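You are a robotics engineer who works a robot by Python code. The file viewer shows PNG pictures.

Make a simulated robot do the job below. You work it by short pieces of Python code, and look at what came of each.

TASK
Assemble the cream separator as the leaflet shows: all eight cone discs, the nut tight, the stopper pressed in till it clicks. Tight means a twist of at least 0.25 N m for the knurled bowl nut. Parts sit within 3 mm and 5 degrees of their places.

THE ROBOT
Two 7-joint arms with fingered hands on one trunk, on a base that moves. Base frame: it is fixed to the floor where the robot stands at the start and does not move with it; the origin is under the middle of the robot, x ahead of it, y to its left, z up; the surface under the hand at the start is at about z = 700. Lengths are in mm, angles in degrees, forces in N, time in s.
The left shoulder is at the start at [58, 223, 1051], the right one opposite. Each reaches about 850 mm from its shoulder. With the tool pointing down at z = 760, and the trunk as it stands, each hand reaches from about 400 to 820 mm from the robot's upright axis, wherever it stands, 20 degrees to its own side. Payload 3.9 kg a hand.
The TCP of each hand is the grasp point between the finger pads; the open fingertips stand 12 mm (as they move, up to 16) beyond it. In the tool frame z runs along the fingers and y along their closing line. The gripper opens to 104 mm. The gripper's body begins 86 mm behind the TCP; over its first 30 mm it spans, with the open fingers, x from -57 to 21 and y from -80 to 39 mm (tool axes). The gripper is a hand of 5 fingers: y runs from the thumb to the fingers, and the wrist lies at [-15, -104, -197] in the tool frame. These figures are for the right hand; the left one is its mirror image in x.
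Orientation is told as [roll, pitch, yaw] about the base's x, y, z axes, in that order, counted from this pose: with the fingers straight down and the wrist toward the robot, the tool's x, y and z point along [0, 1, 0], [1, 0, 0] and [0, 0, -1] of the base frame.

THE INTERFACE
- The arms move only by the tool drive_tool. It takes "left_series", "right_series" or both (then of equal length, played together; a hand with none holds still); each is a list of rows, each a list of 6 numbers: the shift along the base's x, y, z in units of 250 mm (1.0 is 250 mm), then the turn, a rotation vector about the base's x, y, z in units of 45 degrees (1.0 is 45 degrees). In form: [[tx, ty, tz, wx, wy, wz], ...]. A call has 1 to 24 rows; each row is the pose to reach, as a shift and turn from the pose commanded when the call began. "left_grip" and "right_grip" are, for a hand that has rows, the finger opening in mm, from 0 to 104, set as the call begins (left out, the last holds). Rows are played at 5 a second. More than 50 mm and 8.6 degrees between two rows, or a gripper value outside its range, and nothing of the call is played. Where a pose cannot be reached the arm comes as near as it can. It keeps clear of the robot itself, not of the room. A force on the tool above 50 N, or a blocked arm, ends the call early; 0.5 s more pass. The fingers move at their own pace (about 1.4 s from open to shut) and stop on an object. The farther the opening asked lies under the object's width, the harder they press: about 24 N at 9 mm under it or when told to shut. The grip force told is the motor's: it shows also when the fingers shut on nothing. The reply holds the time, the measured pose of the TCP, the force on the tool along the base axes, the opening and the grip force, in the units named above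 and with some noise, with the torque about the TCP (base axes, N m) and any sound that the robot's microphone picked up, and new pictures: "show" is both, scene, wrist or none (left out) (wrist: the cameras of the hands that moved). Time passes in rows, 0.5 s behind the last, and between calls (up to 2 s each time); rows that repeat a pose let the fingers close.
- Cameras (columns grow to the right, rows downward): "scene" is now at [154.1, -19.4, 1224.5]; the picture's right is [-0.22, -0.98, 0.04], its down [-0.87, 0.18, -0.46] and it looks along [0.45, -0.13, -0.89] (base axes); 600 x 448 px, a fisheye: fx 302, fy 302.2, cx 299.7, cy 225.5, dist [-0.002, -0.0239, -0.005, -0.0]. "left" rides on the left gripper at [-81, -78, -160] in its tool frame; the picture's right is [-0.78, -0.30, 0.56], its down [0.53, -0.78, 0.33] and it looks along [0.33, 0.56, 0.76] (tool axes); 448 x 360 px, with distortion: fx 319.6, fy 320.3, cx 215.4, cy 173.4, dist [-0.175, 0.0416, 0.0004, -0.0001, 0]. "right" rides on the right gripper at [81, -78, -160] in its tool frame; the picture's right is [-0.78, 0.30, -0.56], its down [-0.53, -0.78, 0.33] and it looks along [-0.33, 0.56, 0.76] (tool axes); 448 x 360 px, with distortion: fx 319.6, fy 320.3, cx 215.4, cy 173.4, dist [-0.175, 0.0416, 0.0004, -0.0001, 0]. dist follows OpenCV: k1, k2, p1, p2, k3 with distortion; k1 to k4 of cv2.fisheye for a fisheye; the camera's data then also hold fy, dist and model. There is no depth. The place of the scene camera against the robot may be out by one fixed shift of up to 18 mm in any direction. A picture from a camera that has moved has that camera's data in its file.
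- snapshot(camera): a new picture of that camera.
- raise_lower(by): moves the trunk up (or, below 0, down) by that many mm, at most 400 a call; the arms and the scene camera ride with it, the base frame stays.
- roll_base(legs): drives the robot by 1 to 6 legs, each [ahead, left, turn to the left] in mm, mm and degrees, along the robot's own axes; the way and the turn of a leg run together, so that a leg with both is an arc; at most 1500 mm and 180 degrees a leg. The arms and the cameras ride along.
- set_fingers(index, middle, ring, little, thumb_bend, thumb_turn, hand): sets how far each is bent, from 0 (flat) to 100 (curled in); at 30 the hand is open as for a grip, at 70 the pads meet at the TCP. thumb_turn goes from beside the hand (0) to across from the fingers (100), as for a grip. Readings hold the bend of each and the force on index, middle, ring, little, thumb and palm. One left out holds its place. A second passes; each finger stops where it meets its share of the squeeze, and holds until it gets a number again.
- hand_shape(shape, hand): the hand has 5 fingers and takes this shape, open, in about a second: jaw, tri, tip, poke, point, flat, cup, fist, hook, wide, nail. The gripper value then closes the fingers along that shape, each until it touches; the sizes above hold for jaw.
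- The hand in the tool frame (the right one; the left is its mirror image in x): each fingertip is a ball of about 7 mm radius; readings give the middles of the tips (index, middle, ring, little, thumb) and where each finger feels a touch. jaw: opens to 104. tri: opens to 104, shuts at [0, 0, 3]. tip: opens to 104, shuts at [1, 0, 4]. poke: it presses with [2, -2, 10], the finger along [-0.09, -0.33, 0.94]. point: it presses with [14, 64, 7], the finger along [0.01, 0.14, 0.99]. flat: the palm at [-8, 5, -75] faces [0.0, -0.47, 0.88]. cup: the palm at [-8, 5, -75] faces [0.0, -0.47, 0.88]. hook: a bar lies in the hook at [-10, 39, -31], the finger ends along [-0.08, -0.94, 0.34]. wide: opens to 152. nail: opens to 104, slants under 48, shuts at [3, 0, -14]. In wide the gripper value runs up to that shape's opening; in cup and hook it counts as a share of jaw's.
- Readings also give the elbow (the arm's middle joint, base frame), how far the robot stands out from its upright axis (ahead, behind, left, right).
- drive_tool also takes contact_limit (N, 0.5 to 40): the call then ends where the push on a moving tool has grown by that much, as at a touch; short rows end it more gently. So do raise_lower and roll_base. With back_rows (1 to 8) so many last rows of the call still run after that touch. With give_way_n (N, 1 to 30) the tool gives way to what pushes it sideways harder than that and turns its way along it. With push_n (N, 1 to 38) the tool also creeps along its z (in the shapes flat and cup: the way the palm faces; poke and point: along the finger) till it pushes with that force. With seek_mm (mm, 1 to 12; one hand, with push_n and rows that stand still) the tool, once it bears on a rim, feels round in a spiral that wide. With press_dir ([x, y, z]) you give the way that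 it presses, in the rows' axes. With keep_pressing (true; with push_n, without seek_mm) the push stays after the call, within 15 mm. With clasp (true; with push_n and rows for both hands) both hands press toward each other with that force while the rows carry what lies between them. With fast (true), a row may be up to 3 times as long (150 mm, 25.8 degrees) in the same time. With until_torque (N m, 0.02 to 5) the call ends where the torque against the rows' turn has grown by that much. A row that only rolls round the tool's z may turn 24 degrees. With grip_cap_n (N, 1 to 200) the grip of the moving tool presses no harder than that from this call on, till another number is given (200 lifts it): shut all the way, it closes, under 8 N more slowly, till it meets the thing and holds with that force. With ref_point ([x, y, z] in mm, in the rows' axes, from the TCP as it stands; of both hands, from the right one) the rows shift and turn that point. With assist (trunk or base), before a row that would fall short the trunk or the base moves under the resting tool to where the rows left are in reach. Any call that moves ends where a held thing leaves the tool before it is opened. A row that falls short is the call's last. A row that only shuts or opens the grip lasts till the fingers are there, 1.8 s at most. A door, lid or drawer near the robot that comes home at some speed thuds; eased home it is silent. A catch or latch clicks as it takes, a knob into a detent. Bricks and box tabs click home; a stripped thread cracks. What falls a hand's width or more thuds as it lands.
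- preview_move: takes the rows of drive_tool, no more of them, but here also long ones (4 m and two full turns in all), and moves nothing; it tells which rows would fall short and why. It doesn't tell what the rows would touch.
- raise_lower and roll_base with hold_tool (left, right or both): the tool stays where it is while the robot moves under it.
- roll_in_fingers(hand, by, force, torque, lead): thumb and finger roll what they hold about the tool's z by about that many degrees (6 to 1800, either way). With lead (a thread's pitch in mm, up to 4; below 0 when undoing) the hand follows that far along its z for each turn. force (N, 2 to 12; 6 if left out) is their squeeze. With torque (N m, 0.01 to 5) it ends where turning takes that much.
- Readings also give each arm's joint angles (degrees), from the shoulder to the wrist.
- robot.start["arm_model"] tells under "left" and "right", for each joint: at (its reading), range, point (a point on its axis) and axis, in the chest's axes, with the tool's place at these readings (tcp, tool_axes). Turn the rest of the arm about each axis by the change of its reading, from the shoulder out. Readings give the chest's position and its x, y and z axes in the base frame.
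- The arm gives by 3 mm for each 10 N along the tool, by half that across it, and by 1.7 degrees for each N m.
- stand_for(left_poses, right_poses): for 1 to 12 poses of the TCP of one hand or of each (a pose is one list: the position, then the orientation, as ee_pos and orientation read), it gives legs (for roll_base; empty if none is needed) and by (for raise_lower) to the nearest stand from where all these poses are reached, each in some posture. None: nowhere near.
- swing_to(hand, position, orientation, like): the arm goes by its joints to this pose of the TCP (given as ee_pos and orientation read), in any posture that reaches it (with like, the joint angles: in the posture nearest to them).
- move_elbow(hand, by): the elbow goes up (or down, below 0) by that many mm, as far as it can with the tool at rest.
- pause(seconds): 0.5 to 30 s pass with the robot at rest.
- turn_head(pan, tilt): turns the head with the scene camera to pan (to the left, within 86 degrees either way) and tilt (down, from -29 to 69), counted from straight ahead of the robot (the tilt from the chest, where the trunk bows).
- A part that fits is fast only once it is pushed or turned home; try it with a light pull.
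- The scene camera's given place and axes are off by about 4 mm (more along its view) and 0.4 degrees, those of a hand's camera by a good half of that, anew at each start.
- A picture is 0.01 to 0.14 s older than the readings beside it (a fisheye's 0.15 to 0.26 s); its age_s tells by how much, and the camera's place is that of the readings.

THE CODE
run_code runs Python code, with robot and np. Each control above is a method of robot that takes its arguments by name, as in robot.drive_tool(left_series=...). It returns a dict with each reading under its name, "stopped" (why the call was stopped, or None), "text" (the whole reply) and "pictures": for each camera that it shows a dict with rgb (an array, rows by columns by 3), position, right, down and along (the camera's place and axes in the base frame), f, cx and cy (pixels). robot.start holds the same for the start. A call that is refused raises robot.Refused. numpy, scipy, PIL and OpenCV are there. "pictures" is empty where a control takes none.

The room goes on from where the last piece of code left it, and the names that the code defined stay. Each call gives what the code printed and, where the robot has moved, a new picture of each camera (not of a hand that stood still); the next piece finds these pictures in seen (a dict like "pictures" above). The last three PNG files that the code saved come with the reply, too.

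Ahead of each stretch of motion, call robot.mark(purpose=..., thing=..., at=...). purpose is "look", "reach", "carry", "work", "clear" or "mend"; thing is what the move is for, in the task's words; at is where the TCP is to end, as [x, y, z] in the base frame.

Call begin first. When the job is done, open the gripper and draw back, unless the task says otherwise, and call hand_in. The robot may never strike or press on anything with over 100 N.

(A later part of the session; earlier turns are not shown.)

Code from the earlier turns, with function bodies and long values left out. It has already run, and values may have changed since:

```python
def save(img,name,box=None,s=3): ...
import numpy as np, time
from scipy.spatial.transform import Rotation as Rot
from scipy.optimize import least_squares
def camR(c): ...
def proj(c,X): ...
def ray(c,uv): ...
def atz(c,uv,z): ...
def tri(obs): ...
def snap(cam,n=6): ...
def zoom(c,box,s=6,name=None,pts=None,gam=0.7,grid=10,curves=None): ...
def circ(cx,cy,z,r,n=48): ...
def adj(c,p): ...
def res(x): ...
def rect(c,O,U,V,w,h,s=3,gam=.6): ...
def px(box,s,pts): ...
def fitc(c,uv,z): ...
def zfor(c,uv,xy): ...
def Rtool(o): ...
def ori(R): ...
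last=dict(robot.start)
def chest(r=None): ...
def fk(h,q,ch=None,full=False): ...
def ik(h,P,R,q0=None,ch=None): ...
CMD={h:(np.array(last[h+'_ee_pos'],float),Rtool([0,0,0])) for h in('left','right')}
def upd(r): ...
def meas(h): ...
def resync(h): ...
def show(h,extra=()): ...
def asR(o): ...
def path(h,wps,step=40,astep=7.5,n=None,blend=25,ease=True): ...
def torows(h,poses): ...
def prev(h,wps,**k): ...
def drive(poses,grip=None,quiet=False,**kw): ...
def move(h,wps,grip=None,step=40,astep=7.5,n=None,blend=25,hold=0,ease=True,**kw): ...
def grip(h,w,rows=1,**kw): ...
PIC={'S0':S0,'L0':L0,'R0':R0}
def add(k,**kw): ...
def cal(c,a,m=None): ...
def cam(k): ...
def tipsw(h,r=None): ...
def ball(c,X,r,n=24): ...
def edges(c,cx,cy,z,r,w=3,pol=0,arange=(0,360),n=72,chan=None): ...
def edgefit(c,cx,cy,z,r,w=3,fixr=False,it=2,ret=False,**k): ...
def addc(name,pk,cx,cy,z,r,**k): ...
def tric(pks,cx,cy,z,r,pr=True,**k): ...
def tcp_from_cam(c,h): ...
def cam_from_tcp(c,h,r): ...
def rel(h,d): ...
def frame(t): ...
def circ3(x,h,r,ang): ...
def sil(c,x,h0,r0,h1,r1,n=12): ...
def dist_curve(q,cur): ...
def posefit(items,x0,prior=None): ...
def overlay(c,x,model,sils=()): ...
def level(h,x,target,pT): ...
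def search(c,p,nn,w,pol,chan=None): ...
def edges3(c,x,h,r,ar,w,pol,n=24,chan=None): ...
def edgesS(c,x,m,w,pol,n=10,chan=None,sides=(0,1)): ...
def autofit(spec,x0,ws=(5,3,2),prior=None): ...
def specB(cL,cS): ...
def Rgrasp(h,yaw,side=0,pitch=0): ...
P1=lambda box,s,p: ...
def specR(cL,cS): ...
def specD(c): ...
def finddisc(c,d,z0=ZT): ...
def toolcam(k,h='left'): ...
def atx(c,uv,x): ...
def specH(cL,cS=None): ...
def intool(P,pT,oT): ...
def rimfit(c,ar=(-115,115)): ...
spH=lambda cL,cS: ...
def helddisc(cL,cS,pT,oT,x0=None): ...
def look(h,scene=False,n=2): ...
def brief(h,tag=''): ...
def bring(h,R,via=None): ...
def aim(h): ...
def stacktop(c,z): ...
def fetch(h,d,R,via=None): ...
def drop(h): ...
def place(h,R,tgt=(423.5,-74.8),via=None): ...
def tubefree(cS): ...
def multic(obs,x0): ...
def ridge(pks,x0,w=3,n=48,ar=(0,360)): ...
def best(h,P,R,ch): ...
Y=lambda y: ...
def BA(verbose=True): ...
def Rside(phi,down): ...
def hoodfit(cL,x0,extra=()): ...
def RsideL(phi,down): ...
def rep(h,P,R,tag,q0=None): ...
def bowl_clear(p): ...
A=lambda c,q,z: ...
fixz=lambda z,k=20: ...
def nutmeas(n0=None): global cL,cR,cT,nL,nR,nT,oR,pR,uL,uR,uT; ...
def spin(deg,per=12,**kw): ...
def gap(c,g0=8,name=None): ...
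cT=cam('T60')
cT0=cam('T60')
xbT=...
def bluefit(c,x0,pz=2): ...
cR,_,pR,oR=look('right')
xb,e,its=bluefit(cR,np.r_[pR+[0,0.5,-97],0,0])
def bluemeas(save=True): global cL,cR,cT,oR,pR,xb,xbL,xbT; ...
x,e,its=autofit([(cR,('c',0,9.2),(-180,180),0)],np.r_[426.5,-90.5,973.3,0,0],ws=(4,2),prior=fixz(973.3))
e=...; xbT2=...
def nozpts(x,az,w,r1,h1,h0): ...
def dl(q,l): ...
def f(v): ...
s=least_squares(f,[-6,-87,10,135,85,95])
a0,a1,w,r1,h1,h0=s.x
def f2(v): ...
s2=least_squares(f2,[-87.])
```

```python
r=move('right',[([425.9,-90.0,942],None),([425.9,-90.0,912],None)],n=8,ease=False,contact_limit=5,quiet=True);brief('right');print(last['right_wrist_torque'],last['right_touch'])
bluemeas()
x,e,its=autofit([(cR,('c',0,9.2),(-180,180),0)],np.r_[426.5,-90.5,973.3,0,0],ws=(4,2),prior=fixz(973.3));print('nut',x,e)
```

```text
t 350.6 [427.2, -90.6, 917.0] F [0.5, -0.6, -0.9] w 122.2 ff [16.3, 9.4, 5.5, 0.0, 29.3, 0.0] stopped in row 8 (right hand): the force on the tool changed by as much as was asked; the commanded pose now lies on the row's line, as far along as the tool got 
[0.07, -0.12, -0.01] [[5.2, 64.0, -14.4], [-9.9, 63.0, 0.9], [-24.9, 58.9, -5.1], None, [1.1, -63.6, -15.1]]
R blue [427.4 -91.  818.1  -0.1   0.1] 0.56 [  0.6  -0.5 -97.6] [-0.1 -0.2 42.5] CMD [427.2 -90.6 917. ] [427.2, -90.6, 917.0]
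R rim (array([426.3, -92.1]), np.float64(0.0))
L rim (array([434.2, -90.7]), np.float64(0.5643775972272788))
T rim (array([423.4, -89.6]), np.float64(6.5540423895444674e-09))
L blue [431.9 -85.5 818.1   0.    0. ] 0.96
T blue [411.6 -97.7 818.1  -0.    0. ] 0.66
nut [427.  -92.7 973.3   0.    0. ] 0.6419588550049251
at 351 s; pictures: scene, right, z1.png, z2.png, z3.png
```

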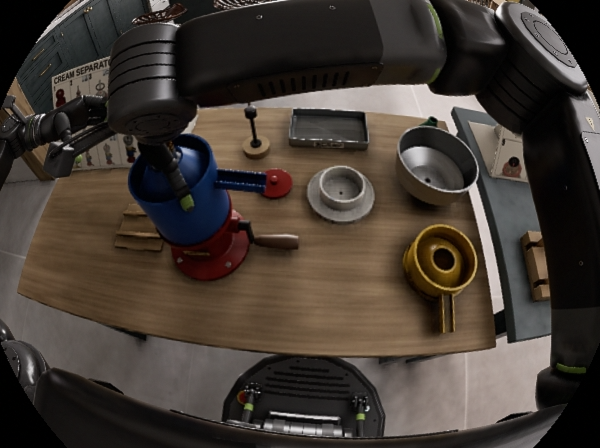

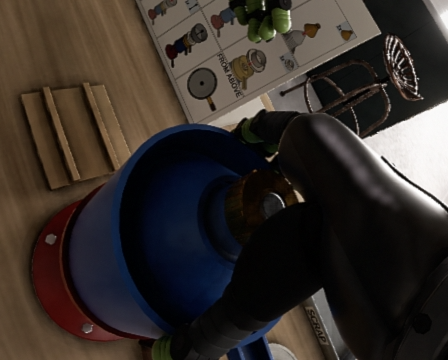

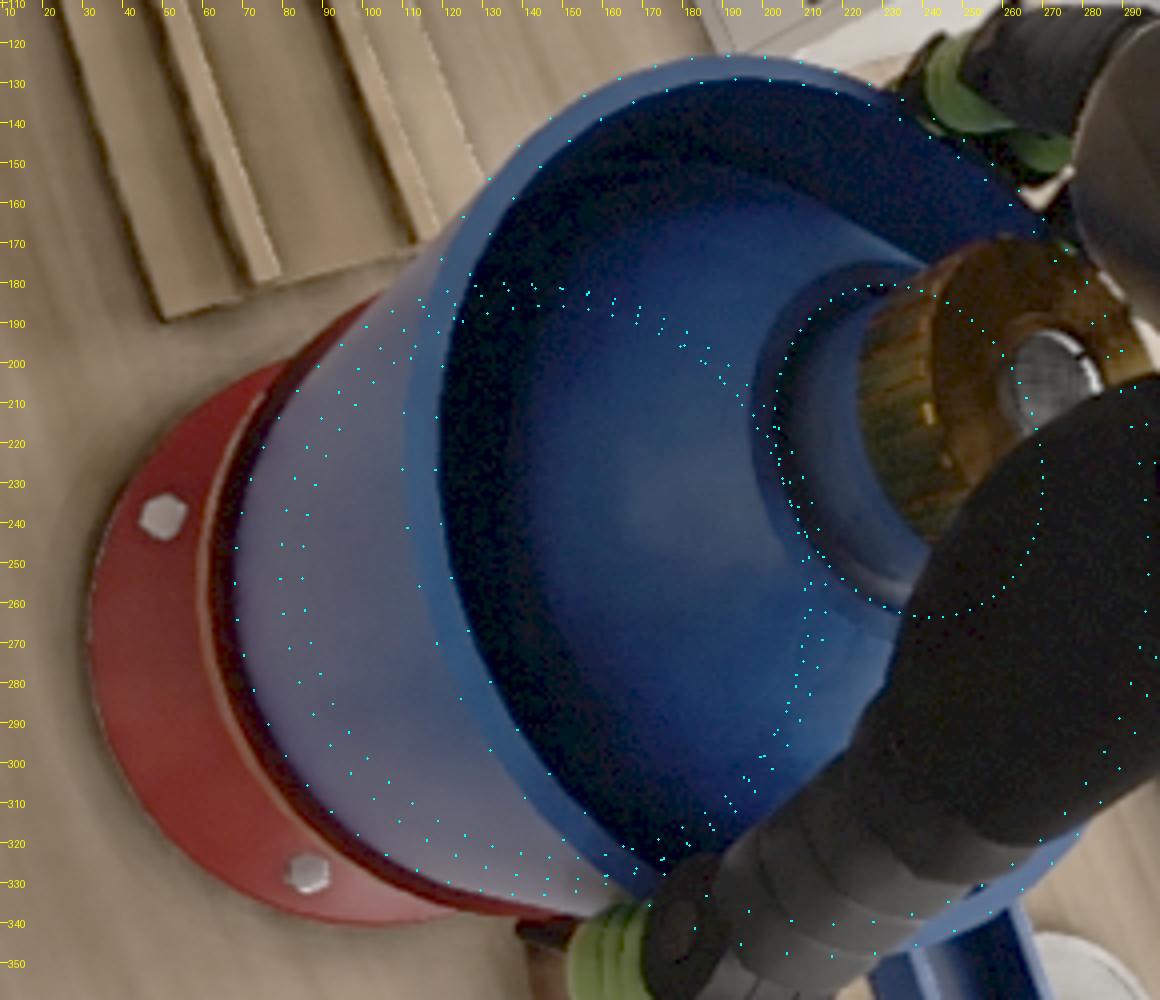

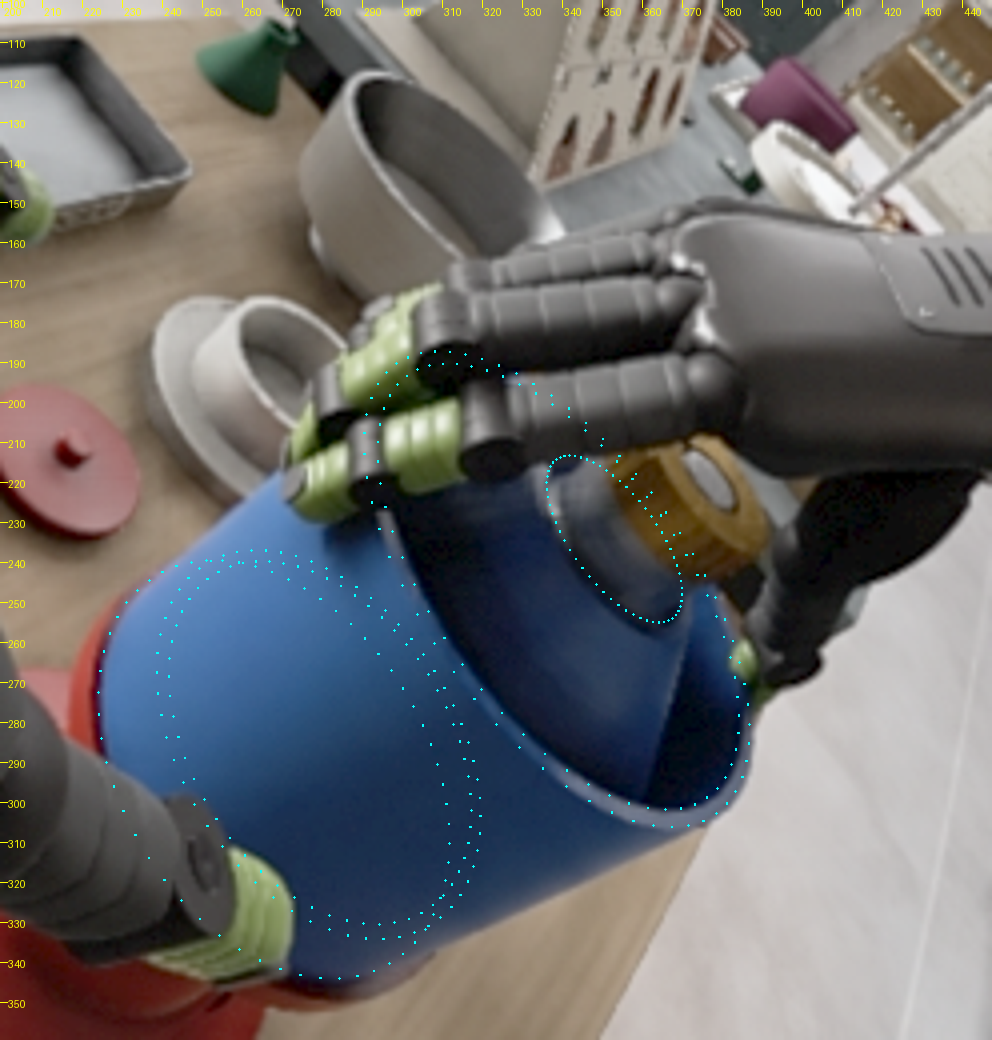

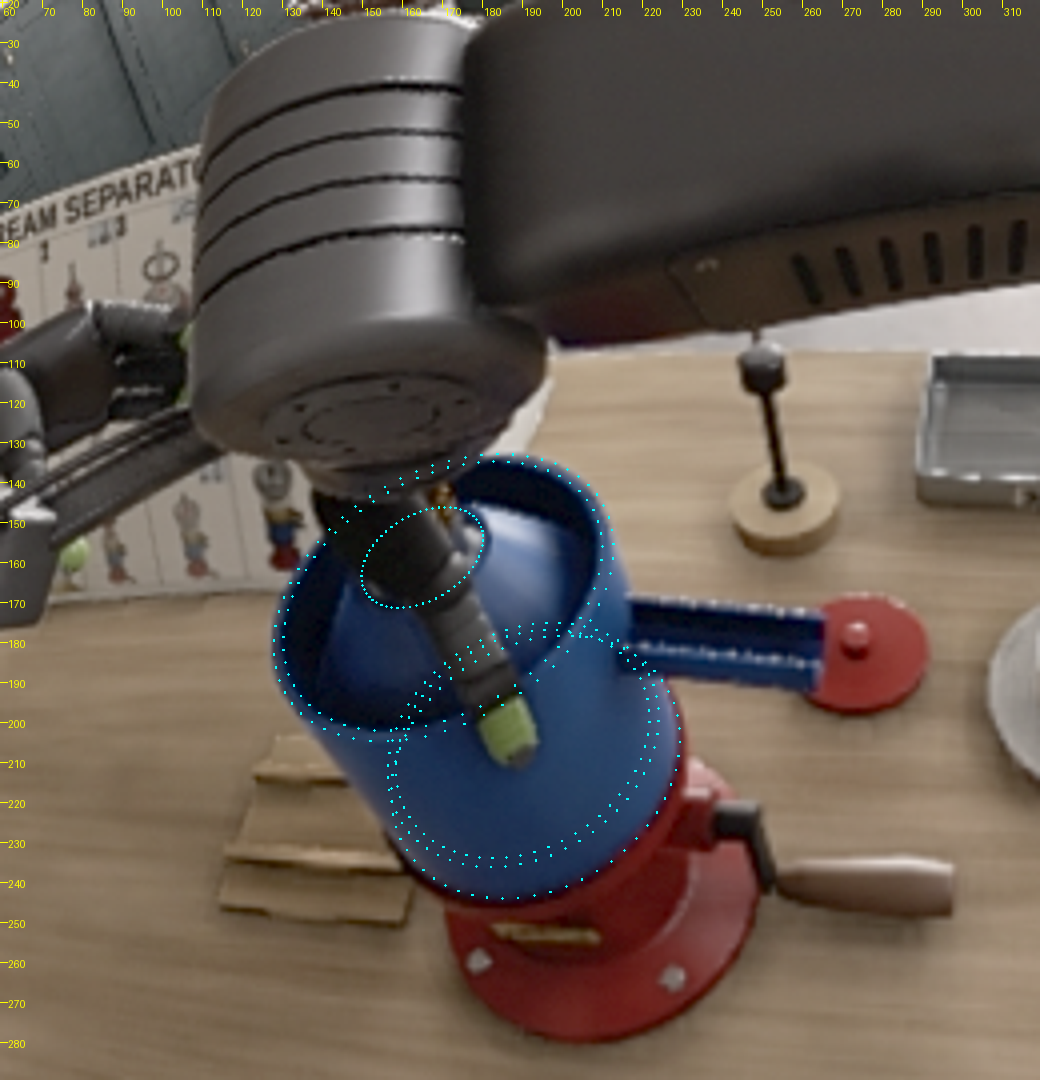

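```python
xy,e,its=autofit([(cT,('c',58,65),(100,260),0),(cT,('c',58,61),(-180,180),0)],np.r_[414,-540,699,0,0],ws=(4,3,2),prior=fixz(699,5));print(xy,e)
zoom(cT,(390,210,490,345),7,'z1.png',gam=0.6,curves=overlay(cT,xy,[(58,65),(58,61),(0,65)]))
for k in('L60','L66','L67','R75','R78','R79','L68'):
    c=cam(k);print(k,proj(c,np.array([[414.5,-540,730]])).round(),c['position'].round())
for z in(700,760,820): print(z,A(cT,(560,235),z),A(cT,(535,262),z))
zoom(cam('L77'),(290,180,400,280),9,'z2.png',gam=0.6)
zoom(cam('L72'),(215,0,320,70),9,'z3.png',gam=0.6)
```

```text
[ 413.2 -539.   699.     0.    -0. ] 0.29539118536464
L60 [[595. -74.]] [ 463.  -69. 1121.]
L66 [[260. -65.]] [ 505.   32. 1010.]
L67 [[248. -84.]] [504.  31. 970.]
R75 [[6708. 5540.]] [ 407. -327. 1099.]
R78 [[  26858. 1407749.]] [ 548. -182.  893.]
R79 [[  506819. 10276475.]] [ 548. -182.  872.]
L68 [[248. -84.]] [504.  31. 970.]
700 [ 520.9 -954.6  700. ] [ 438.2 -820.9  700. ]
760 [ 482.3 -879.5  760. ] [ 409.1 -761.1  760. ]
820 [ 443.6 -804.3  820. ] [ 380.  -701.4  820. ]
at 351 s; pictures: z1.png, z2.png, z3.png
```

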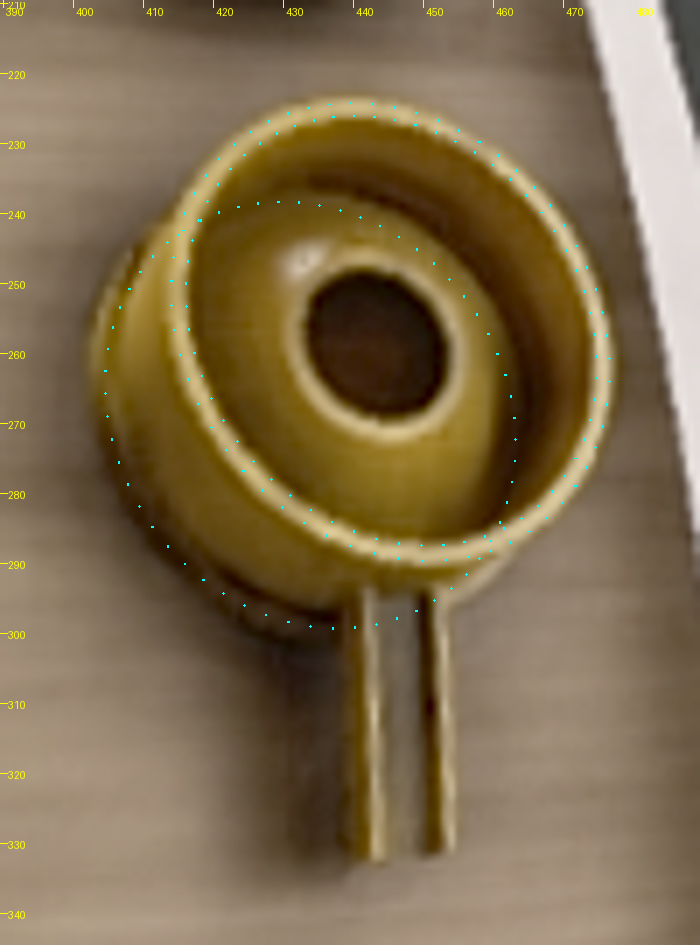

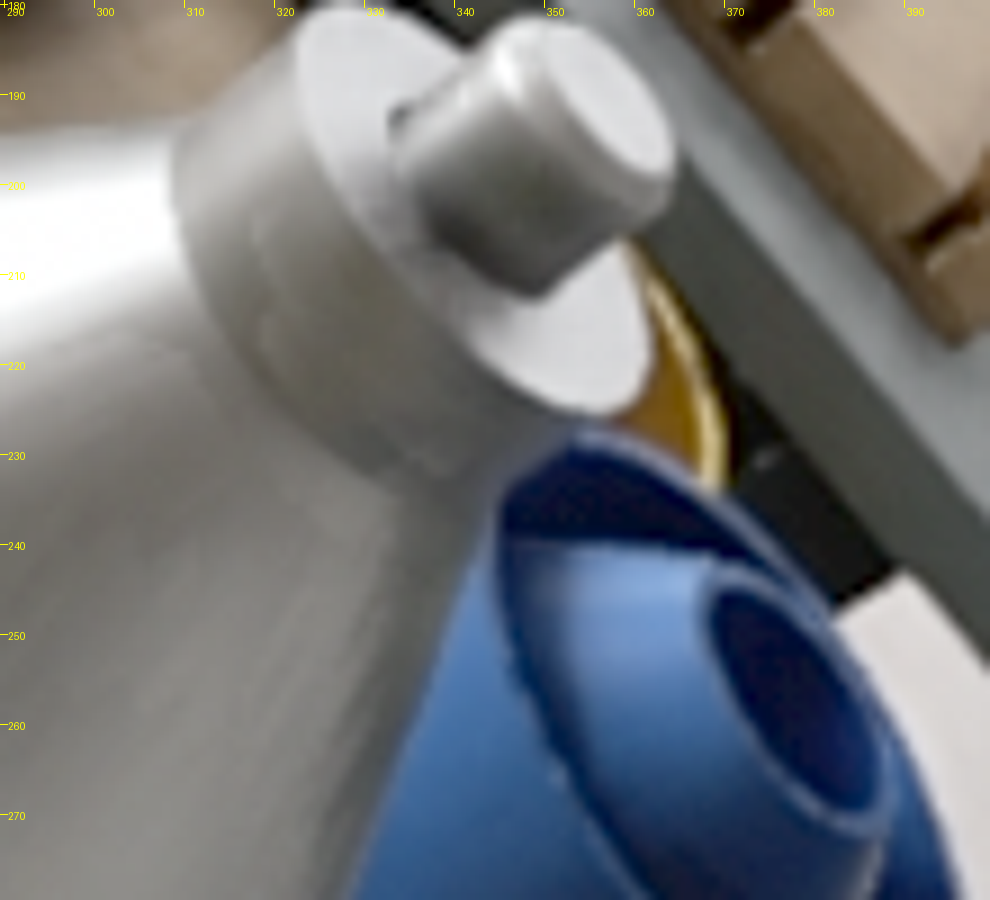

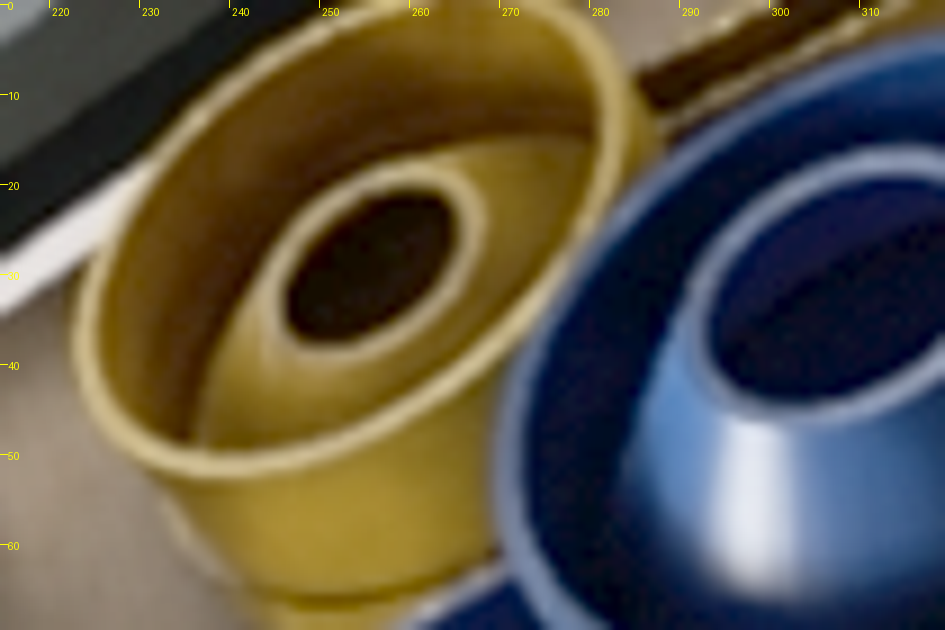

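```python
robot.mark(purpose='reach',thing='yellow spout',at=[414,-540,740])
pr=CMD['right'][0]
psr=[CMD['right']]*3+path('right',[(pr+[0,0,85],None),([424,-200,1005],Y(42)),([414,-530,870],Y(33)),([414,-540,815],Y(32))],n=17,blend=30)
r=robot.preview_move(right_series=torows('right',psr));print(r['text'][:700])
print([ (round(np.linalg.norm(b[0]-a[0])),round(np.degrees(Rot.from_matrix(b[1]@a[1].T).magnitude()))) for a,b in zip(psr[:-1],psr[1:])])
print([p[0].round().tolist() for p in psr[3:9]])
if 'every row is in reach' in r['text']:
    r=drive({'right':psr},{'right':152},quiet=True);brief('right');print(last['right_joint angles'],last['right_elbow'])
    cR,_,pR,oR=look('right');cL,_,pT,oT=look('left');PIC['T61']=snap('scene',3);cT=cam('T61');print(pR,oR)
    xyl,e,its=autofit([(cR,('c',58,65),(100,260),0),(cR,('c',58,61),(-180,180),0)],np.r_[414,-540,699,0,0],ws=(6,3,2),prior=fixz(699,5));print(xyl,e,xyl[:3]-pR)
    zoom(cR,(30,140,260,360),4,'z1.png',gam=0.6,curves=overlay(cR,xyl,[(58,65),(58,61),(0,70),(12,70),(45,22.7)]))
    zoom(cL,(200,150,448,360),4,'z2.png',gam=0.6)
    zoom(cT,(110,110,320,290),4,'z3.png',gam=0.6)
```

```text
every row is in reach
right fingertips at the last pose, as now bent (base frame): [[469.0, -499.0, 818.0], [475.0, -514.0, 813.0], [481.0, -531.0, 816.0], [485.0, -547.0, 834.0], [352.0, -577.0, 819.0]]
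[(0, 0), (0, 0), (19, 0), (38, 0), (28, 0), (34, 0), (38, 0), (37, 0), (38, 1), (38, 1), (38, 1), (38, 1), (38, 1), (38, 1), (38, 1), (38, 1), (35, 1), (35, 1), (19, 0)]
[[427.0, -91.0, 936.0], [427.0, -91.0, 974.0], [427.0, -105.0, 998.0], [426.0, -138.0, 1003.0], [425.0, -176.0, 1004.0], [424.0, -213.0, 999.0]]
 t 357.9 [413.9, -540.7, 815.3] F [0.4, -0.7, 0.2] w 152.1 ff [0.0, 0.1, 0.0, 0.0, 0.0, 0.0]  
[99.6, 81.5, -97.6, 140.2, 64.1, -52.7, 34.5] [160.5, -858.7, 1039.4]
[ 414.  -540.3  815.9] [ 0.2 -0.1 32.3]
[ 413.6 -538.6  699.1   -0.    -0. ] 0.5157446987216264 [  -0.4    1.8 -116.8]
at 359 s; pictures: scene, right, z1.png, z2.png, z3.png
```

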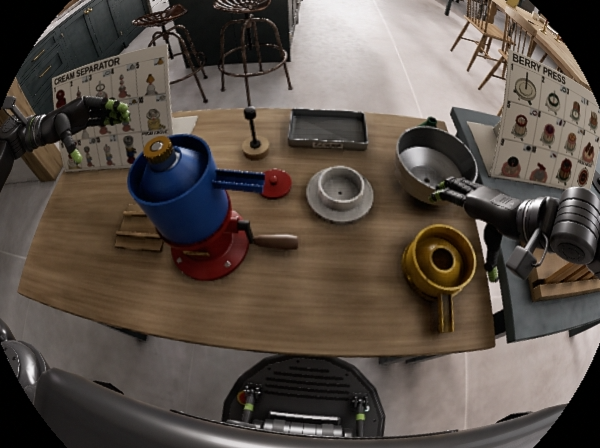

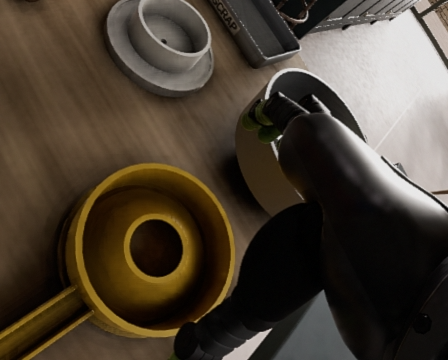

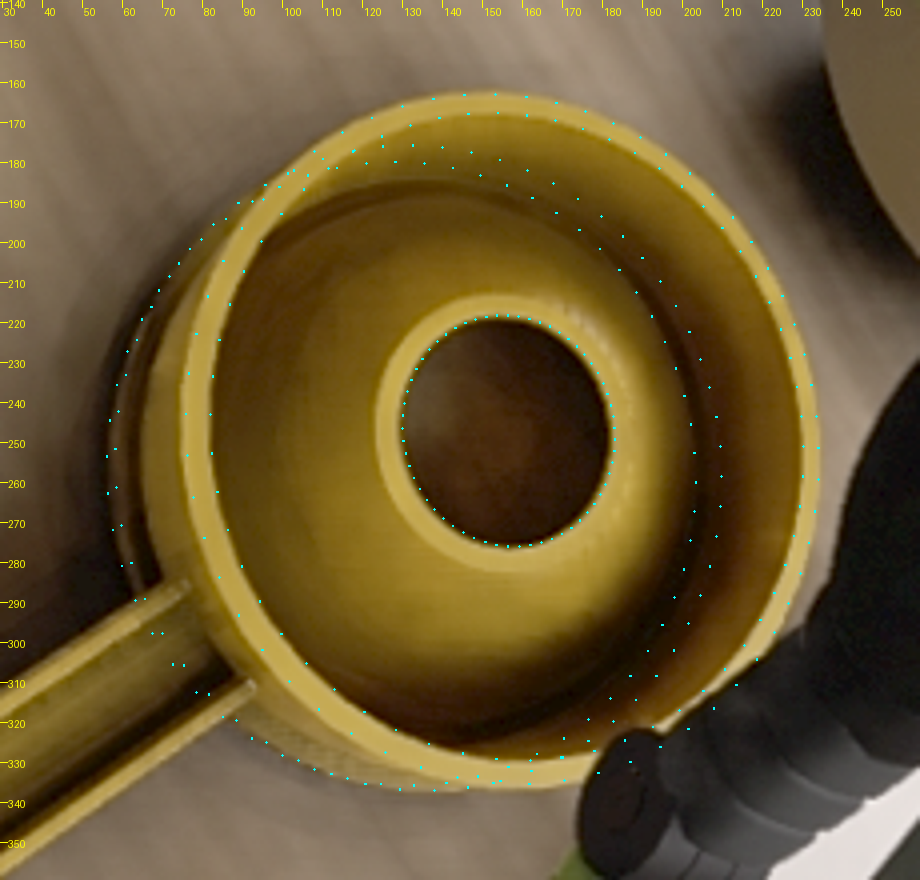

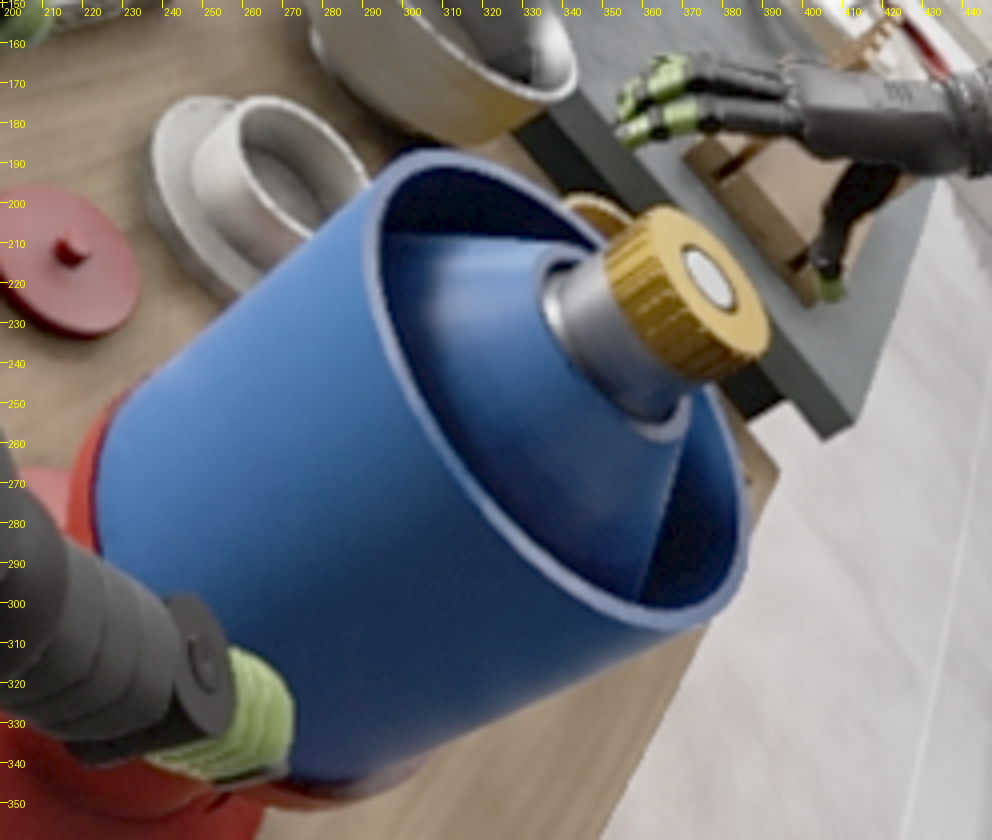

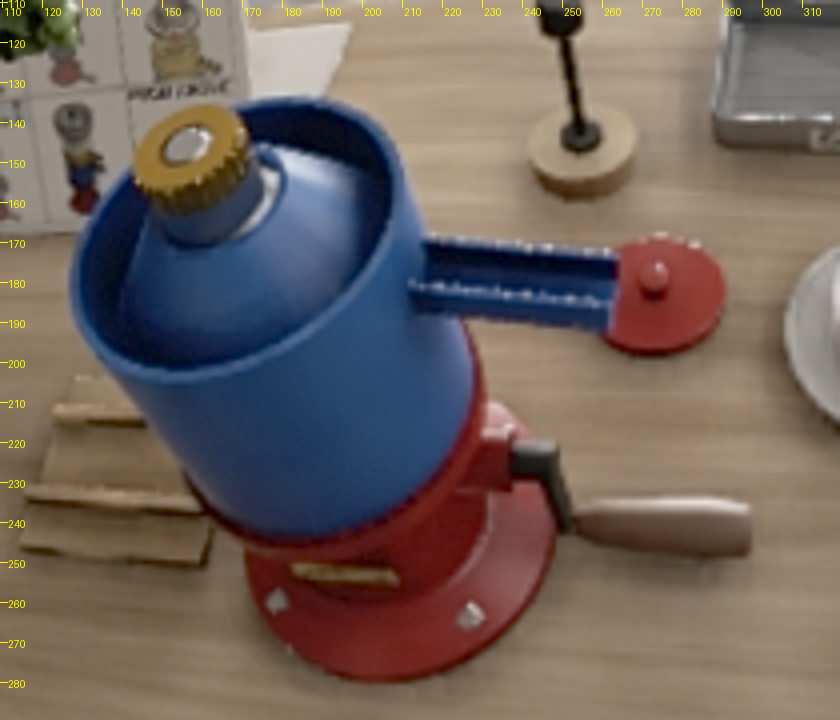

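```python
xyT,e,its=autofit([(cT,('c',58,65),(100,260),0),(cT,('c',58,61),(-180,180),0)],np.r_[413.2,-539,699,0,0],ws=(4,3,2),prior=fixz(699,5));print(xyT,e)
cT53=cam('T%d'%[int(k[1:]) for k in PIC if k[0]=='T' and k[1:].isdigit() and int(k[1:])>100][-1])
def f(v):
    a0,w,r1,h1,h0=v;r=[]
    L,R=nozpts(xyl,a0,w,r1,h1,h0)   # L = left of the bearing
    pL=proj(cR,np.linspace(*L,9))[[0,4]];pRr=proj(cR,np.linspace(*R,9))[[0,4]]
    r+=list(pRr[0]-(75.5,285.5))+list(pL[0]-(92.5,310.5))+[dl((31,315.5),pRr),dl((31,355),pL)]
    L,R=nozpts(xy,a0,w,r1,h1,h0)
    r+=list(proj(cT53,R)[1]-(443.5,332.3))+list(proj(cT53,L)[1]-(453.7,331))+[dl((442.2,295),proj(cT53,R)),dl((451.8,296),proj(cT53,L))]
    return np.array(r)
s=least_squares(f,[183,10,135,30,37]);print(s.x,s.fun);NY=s.x.copy();YAWPICK=oR[2]
p=CMD['right'][0];tg=np.array([p[0]-0.3,p[1]+1.4,739.])
pv=prev('right',[(tg,None)])
if 'every row is in reach' in pv['text']:
    r=move('right',[([tg[0],tg[1],790],None),([tg[0],tg[1],774],None)],n=3,quiet=True,ease=False);brief('right')
    r=move('right',[(tg,None)],n=3,ease=False,contact_limit=3,quiet=True);brief('right')
    cR,_,pR,oR=look('right')
    MY=[(58,65),(58,61),(45,22.7),(0,70)]
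    def yelfit(c,x0,pz=2):
        return autofit([(c,('c',58,65),(-110,60),0),(c,('c',58,61),(-120,60),0),(c,('c',45,22.7),(-180,100),0)],x0,ws=(5,3,2),prior=lambda x:[(x[2]-x0[2])*pz*.1,x[3]*.1,x[4]*.1])
    xy1,e,its=yelfit(cR,np.r_[xyl[:3],0,0]);print(xy1,e,xy1[:3]-pR,oR)
    if not r['stopped'] and np.linalg.norm(xy1[:2]-pR[:2])<4:
        r=grip('right',0,rows=1,grip_cap_n=14,quiet=True);brief('right','grip');print(last['right_touch'],last['right_fingertips'])
```

```text
[ 409.8 -538.1  699.     0.    -0. ] 0.7935012503305638
[183.   10.6 134.   30.1  32.5] [ 1.2 -0.6  0.7 -1.   0.5  0.4 -0.2 -0.2 -0.   0.3 -1.6 -1. ]
every row is in reach
right fingertips at the last pose, as now bent (base frame): [[479.0, -491.0, 752.0], [489.0, -505.0, 751.0], [498.0, -519.0, 755.0], [504.0, -538.0, 776.0], [342.0, -585.0, 753.0]]
 t 361.8 [414.5, -540.2, 772.4] F [-0.4, 0.2, -0.6] w 152.1 ff [0.0, 0.0, 0.0, 0.1, 0.0, 0.0]  
 t 363.7 [414.2, -538.6, 740.1] F [0.7, 0.7, 0.3] w 152.1 ff [0.1, 0.1, 0.0, 0.0, 0.1, 0.0]  
[ 412.3 -537.6  698.2    0.6   -1. ] 0.5744457867942622 [ -1.5   0.9 -39.6] [ 0.3 -0.1 32.2]
grip t 366.2 [412.2, -539.6, 739.7] F [0.2, -0.1, 3.0] w 136.8 ff [2.3, 1.8, 0.0, 0.1, 5.1, 0.0]  
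[[7.2, 62.1, -16.9], [-9.4, 61.9, -1.3], None, None, [-0.3, -66.5, -16.4]] [[6.2, 68.4, -4.7], [-10.9, 68.0, -2.4], [-27.4, 64.9, -3.1], [-43.8, 61.8, -23.2], [0.3, -81.3, -12.9]]
at 366 s; pictures: scene, right
```

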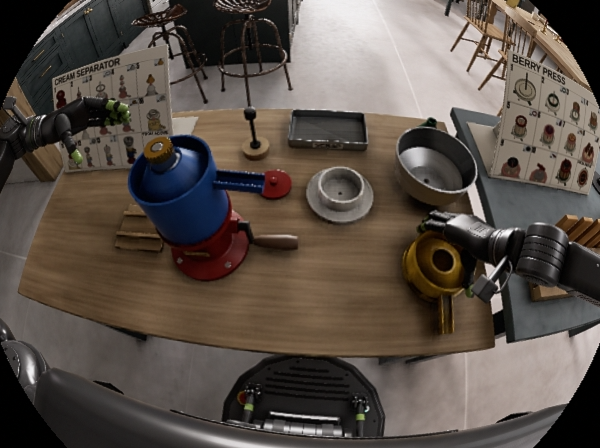

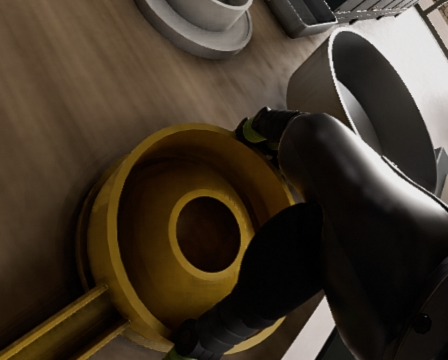

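```python
robot.mark(purpose='carry',thing='yellow spout',at=[426,-90,962])
p=CMD['right'][0]
r=move('right',[(p+[0,0,1],None),(p+[0,0,30],None)],n=4,quiet=True);brief('right','lift');print(last['right_touch'],last['right_fingertips'])
cR,_,pR,oR=look('right');xy1,e,its=yelfit(cR,np.r_[pR+[-0.5,0.5,-41],0,0]);print(xy1,e,xy1[:3]-pR,oR)
zoom(cR,(0,100,320,360),3,'z1.png',gam=0.5,curves=overlay(cR,xy1,MY)+[proj(cR,np.linspace(*l,20)) for l in nozpts(xy1,NY[0],*NY[1:])])
if np.hypot(*xy1[3:5])<4 and abs(xy1[2]-pR[2]+41)<5 and not r['stopped']:
    wr=[([415,-530,830],Y(36)),([419,-440,940],Y(60)),([424,-260,1032],Y(100)),([426.5,-90,1036],Y(121.7))]
    pv=prev('right',wr,step=34,blend=40)
    if 'every row is in reach' in pv['text']:
        r=move('right',wr,step=34,blend=40,quiet=True);brief('right','over')
```

```text
lift t 367.6 [412.2, -540.4, 754.7] F [1.0, 0.3, 1.3] w 135.8 ff [0.3, 0.3, 0.1, 0.0, 0.5, 0.0] stopped in row 4 (right hand): the held thing left the tool; the commanded pose is now the measured one 
[None, [-9.6, 58.4, -0.2], None, None, [0.0, -70.3, -2.0]] [[6.8, 65.0, -2.0], [-11.6, 65.3, -0.7], [-27.5, 63.8, -1.5], [-43.7, 61.3, -21.6], [-0.3, -74.4, -7.7]]
[ 410.4 -542.   710.1    2.6    2.1] 0.9588754240458958 [ -2.6  -2.2 -43.4] [ 0.2  0.  32.3]
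at 368 s; pictures: scene, right, z1.png
```

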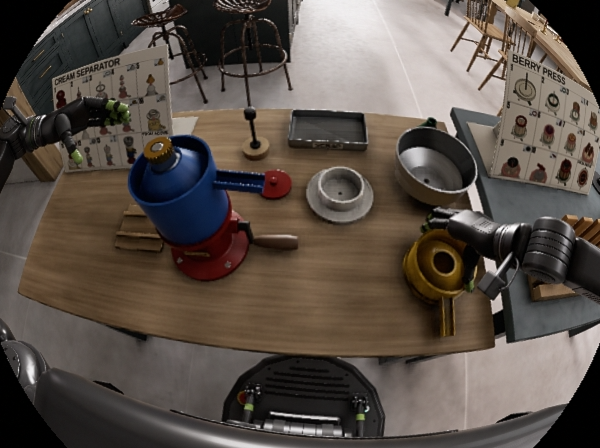

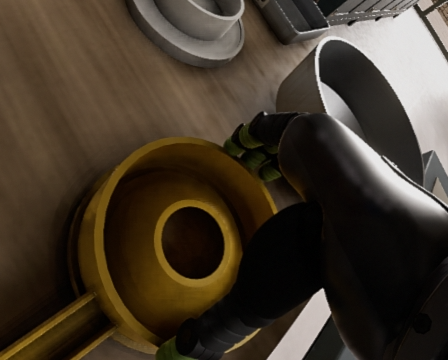

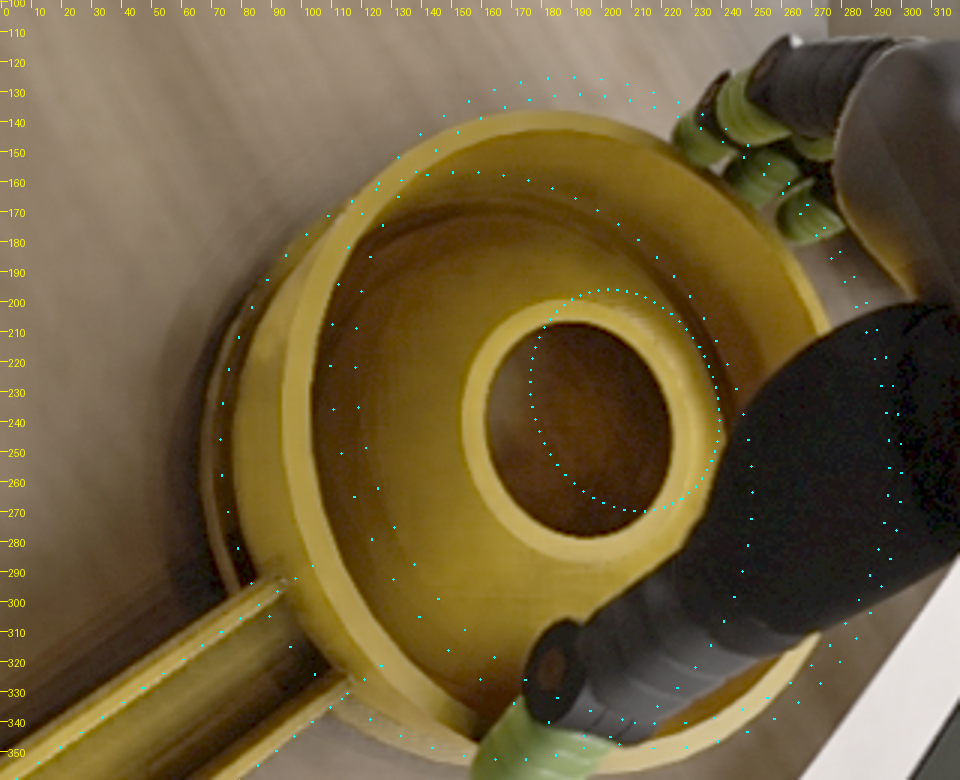

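```python
cR,_,pR,oR=look('right')
xy1,e,its=autofit([(cR,('c',58,65),(-110,60),0),(cR,('c',58,61),(-120,60),0),(cR,('c',45,22.7),(-180,180),0)],np.r_[409.5,-539.5,698.5,0,0],ws=(7,4,2),prior=lambda x:[(x[2]-698.5)*.5,x[3]*.2,x[4]*.2]);print(xy1,e,xy1[:3]-pR,oR,CMD['right'][0])
zoom(cR,(0,100,320,360),3,'z1.png',gam=0.5,curves=overlay(cR,xy1,MY)+[proj(cR,np.linspace(*l,20)) for l in nozpts(xy1,NY[0],*NY[1:])])
```

```text
[ 407.1 -540.9  698.6    0.6   -0.7] 1.1203888111833846 [ -5.1  -1.5 -58.2] [ 0.2  0.7 32.4] [ 412.2 -540.4  754.7]
at 370 s; pictures: z1.png
```

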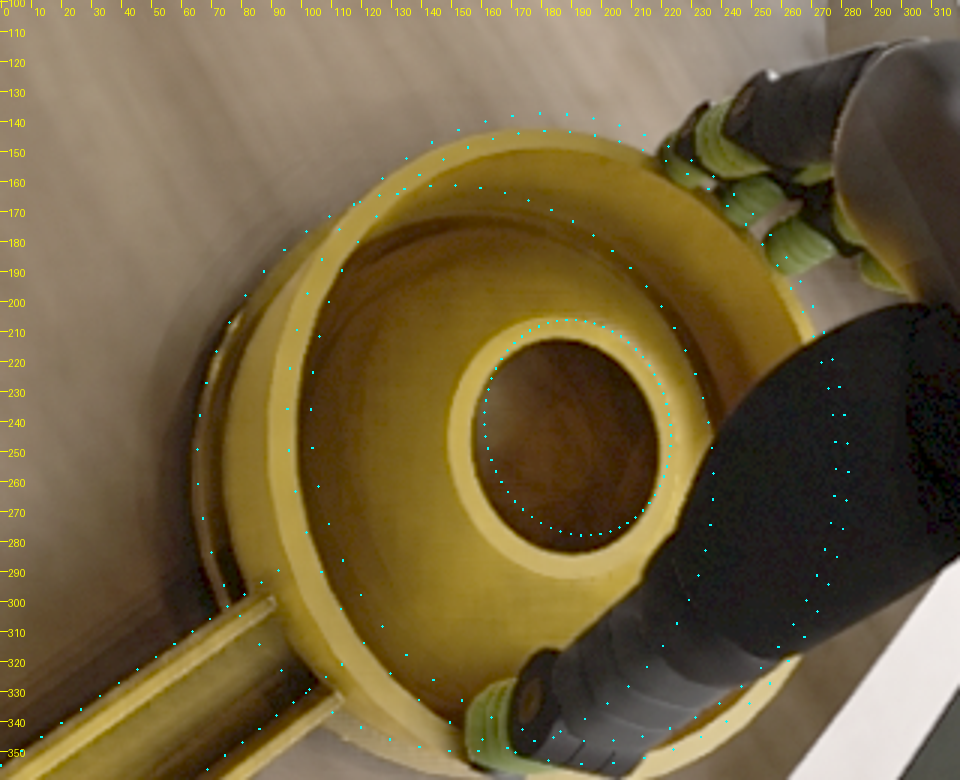

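```python
g=A(cR,(188,248),744);print(g)
xy1,e,its=autofit([(cR,('c',58,65),(-110,30),0),(cR,('c',58,61),(-120,30),0),(cR,('c',45,22.7),(-180,180),0)],np.r_[g[:2],698.8,0,0],ws=(3,2),prior=lambda x:[(x[2]-698.5)*.5,x[3]*.2,x[4]*.2]);print(xy1,e,xy1[:3]-pR,oR,CMD['right'][0])
zoom(cR,(0,100,320,360),3,'z1.png',gam=0.5,curves=overlay(cR,xy1,MY)+[proj(cR,np.linspace(*l,20)) for l in nozpts(xy1,NY[0],*NY[1:])])
```

```text
[ 401.2 -542.8  744. ]
[ 405.7 -542.9  697.3   -3.8   -0.6] 0.7044465694297307 [ -6.5  -3.5 -59.5] [ 0.2  0.7 32.4] [ 412.2 -540.4  754.7]
at 370 s; pictures: z1.png
```

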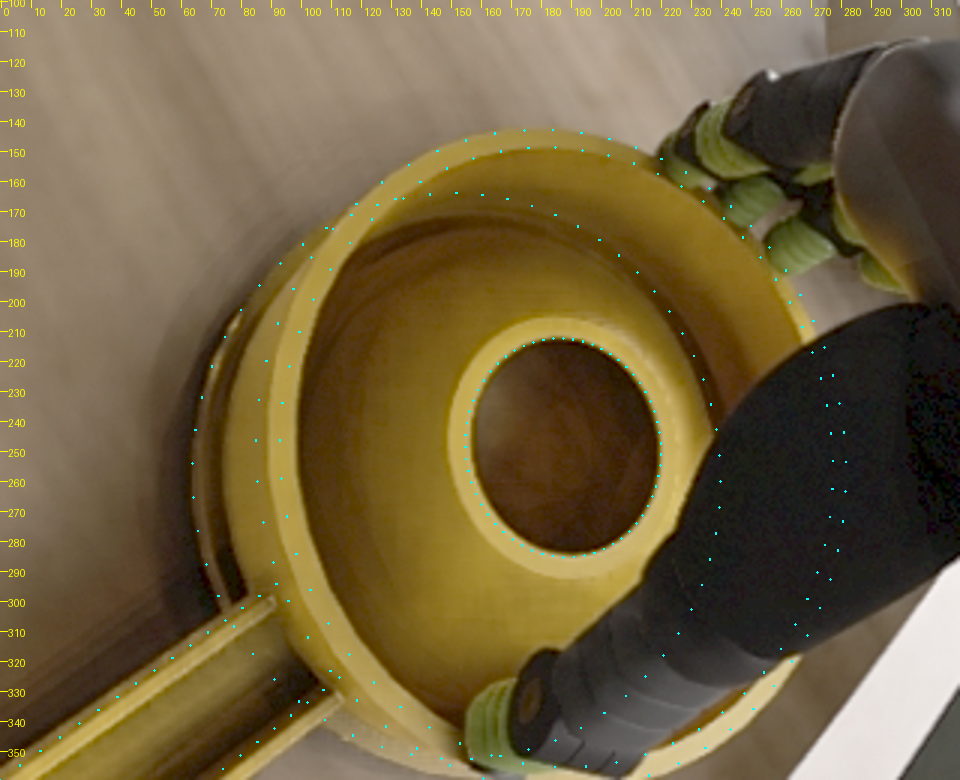

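```python
robot.mark(purpose='mend',thing='yellow spout',at=[403,-543,738])
p=CMD['right'][0];Rr=Y(32.2)
r=drive({'right':[(p+[0,0,4],CMD['right'][1]),(p+[0,0,8],CMD['right'][1]),(p+[-4,-1.5,8],Rr),(p+[-9,-3,6],Rr)]},{'right':152},quiet=True);brief('right')
cR,_,pR,oR=look('right')
xy1,e,its=autofit([(cR,('c',58,65),(-110,30),0),(cR,('c',58,61),(-120,30),0),(cR,('c',45,22.7),(-180,180),0)],np.r_[403,-543,698.8,0,0],ws=(5,3,2),prior=lambda x:[(x[2]-698.8)*.5,x[3]*5,x[4]*5]);print(xy1,e,xy1[:3]-pR,oR,CMD['right'][0])
zoom(cR,(0,100,320,360),3,'z1.png',gam=0.5,curves=overlay(cR,xy1,MY)+[proj(cR,np.linspace(*l,20)) for l in nozpts(xy1,NY[0],*NY[1:])])
```

```text
t 371.5 [402.5, -542.2, 761.5] F [-0.2, -0.6, -0.4] w 152.2 ff [0.1, 0.0, 0.0, 0.0, 0.1, 0.0]  
[ 404.5 -542.5  699.2    0.1   -0.1] 0.5040542246487772 [  0.5  -0.2 -61.7] [ 0.2 -0.1 32.3] [ 403.2 -543.4  760.7]
at 372 s; pictures: scene, right, z1.png
```

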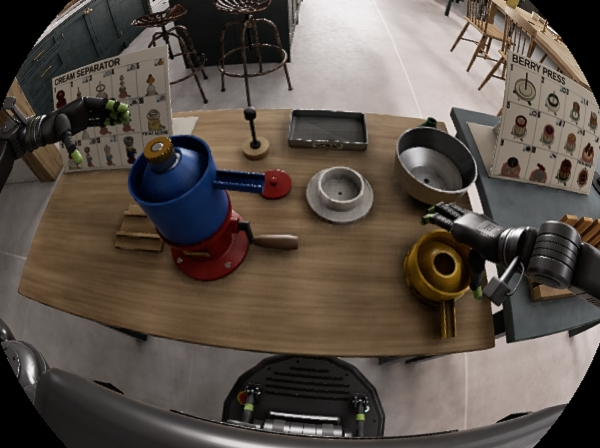

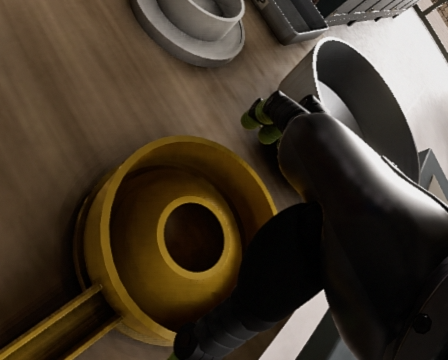

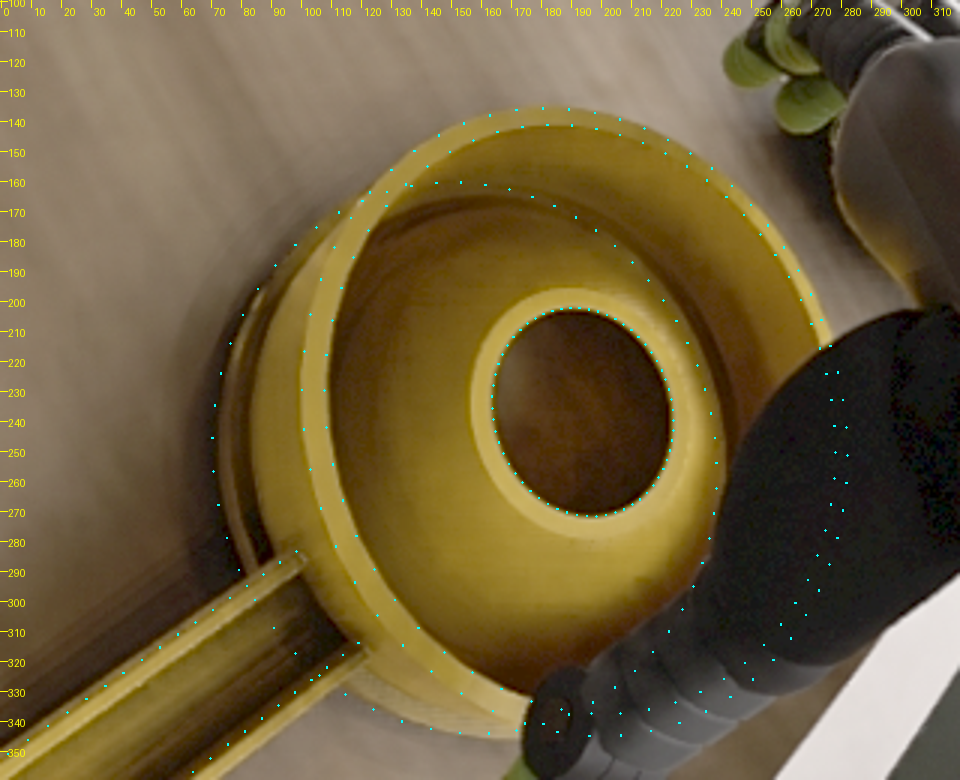

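```python
p=CMD['right'][0];tg=np.array([p[0]+0.3,p[1]-0.1,738.])
r=move('right',[(tg,None)],n=3,ease=False,contact_limit=3,quiet=True);brief('right')
if not r['stopped']:
    r=grip('right',0,rows=1,grip_cap_n=16,quiet=True);brief('right','grip')
    for i in range(4):
        if last['right_finger forces'][4]>24: break
        upd(robot.pause(seconds=0.9));brief('right','wait')
    print(last['right_touch'],last['right_fingertips'],last['right_finger_force'])
    cR,_,pR,oR=look('right');xy1,e,its=yelfit(cR,np.r_[404.5,-542.5,699,0,0]);print(xy1,e,xy1[:3]-pR,oR)
    zoom(cR,(0,100,320,360),3,'z1.png',gam=0.5,curves=overlay(cR,xy1,MY)+[proj(cR,np.linspace(*l,20)) for l in nozpts(xy1,NY[0],*NY[1:])])
```

```text
t 375.0 [404.2, -542.3, 738.1] F [-0.6, 0.9, 0.6] w 152.2 ff [0.1, 0.0, 0.0, 0.0, 0.5, 0.1]  
grip t 376.4 [404.6, -543.0, 737.3] F [1.4, 0.5, 2.8] w 137.7 ff [2.8, 0.8, 0.1, 0.0, 2.6, 0.1]  
wait t 377.4 [404.6, -542.9, 737.8] F [1.6, 0.2, 3.3] w 137.2 ff [2.5, 1.7, 0.0, 0.1, 3.1, 0.0]  
wait t 378.4 [404.4, -543.0, 737.7] F [1.9, -0.6, 3.9] w 137.5 ff [2.8, 1.7, 0.1, 0.0, 2.9, 0.0]  
wait t 379.3 [404.3, -543.1, 737.8] F [1.8, 0.6, 4.7] w 138.2 ff [2.3, 1.8, 0.1, 0.1, 3.8, 0.1]  
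wait t 380.3 [404.3, -543.1, 737.9] F [0.3, 0.3, 4.2] w 138.2 ff [2.2, 1.8, 0.0, 0.0, 3.7, 0.0]  
[[7.3, 62.8, -16.7], [-10.1, 63.4, -1.1], None, None, [0.5, -65.4, -16.9]] [[6.4, 71.8, -4.7], [-10.8, 68.1, -0.6], [-27.1, 65.1, -2.6], [-43.4, 62.2, -22.0], [0.7, -81.8, -13.9]] 5.3
[ 401.9 -541.5  697.1    0.7   -0.9] 0.47563753569043193 [ -2.7   0.1 -40. ] [ 0.3  0.  32.4]
at 381 s; pictures: scene, right, z1.png
```

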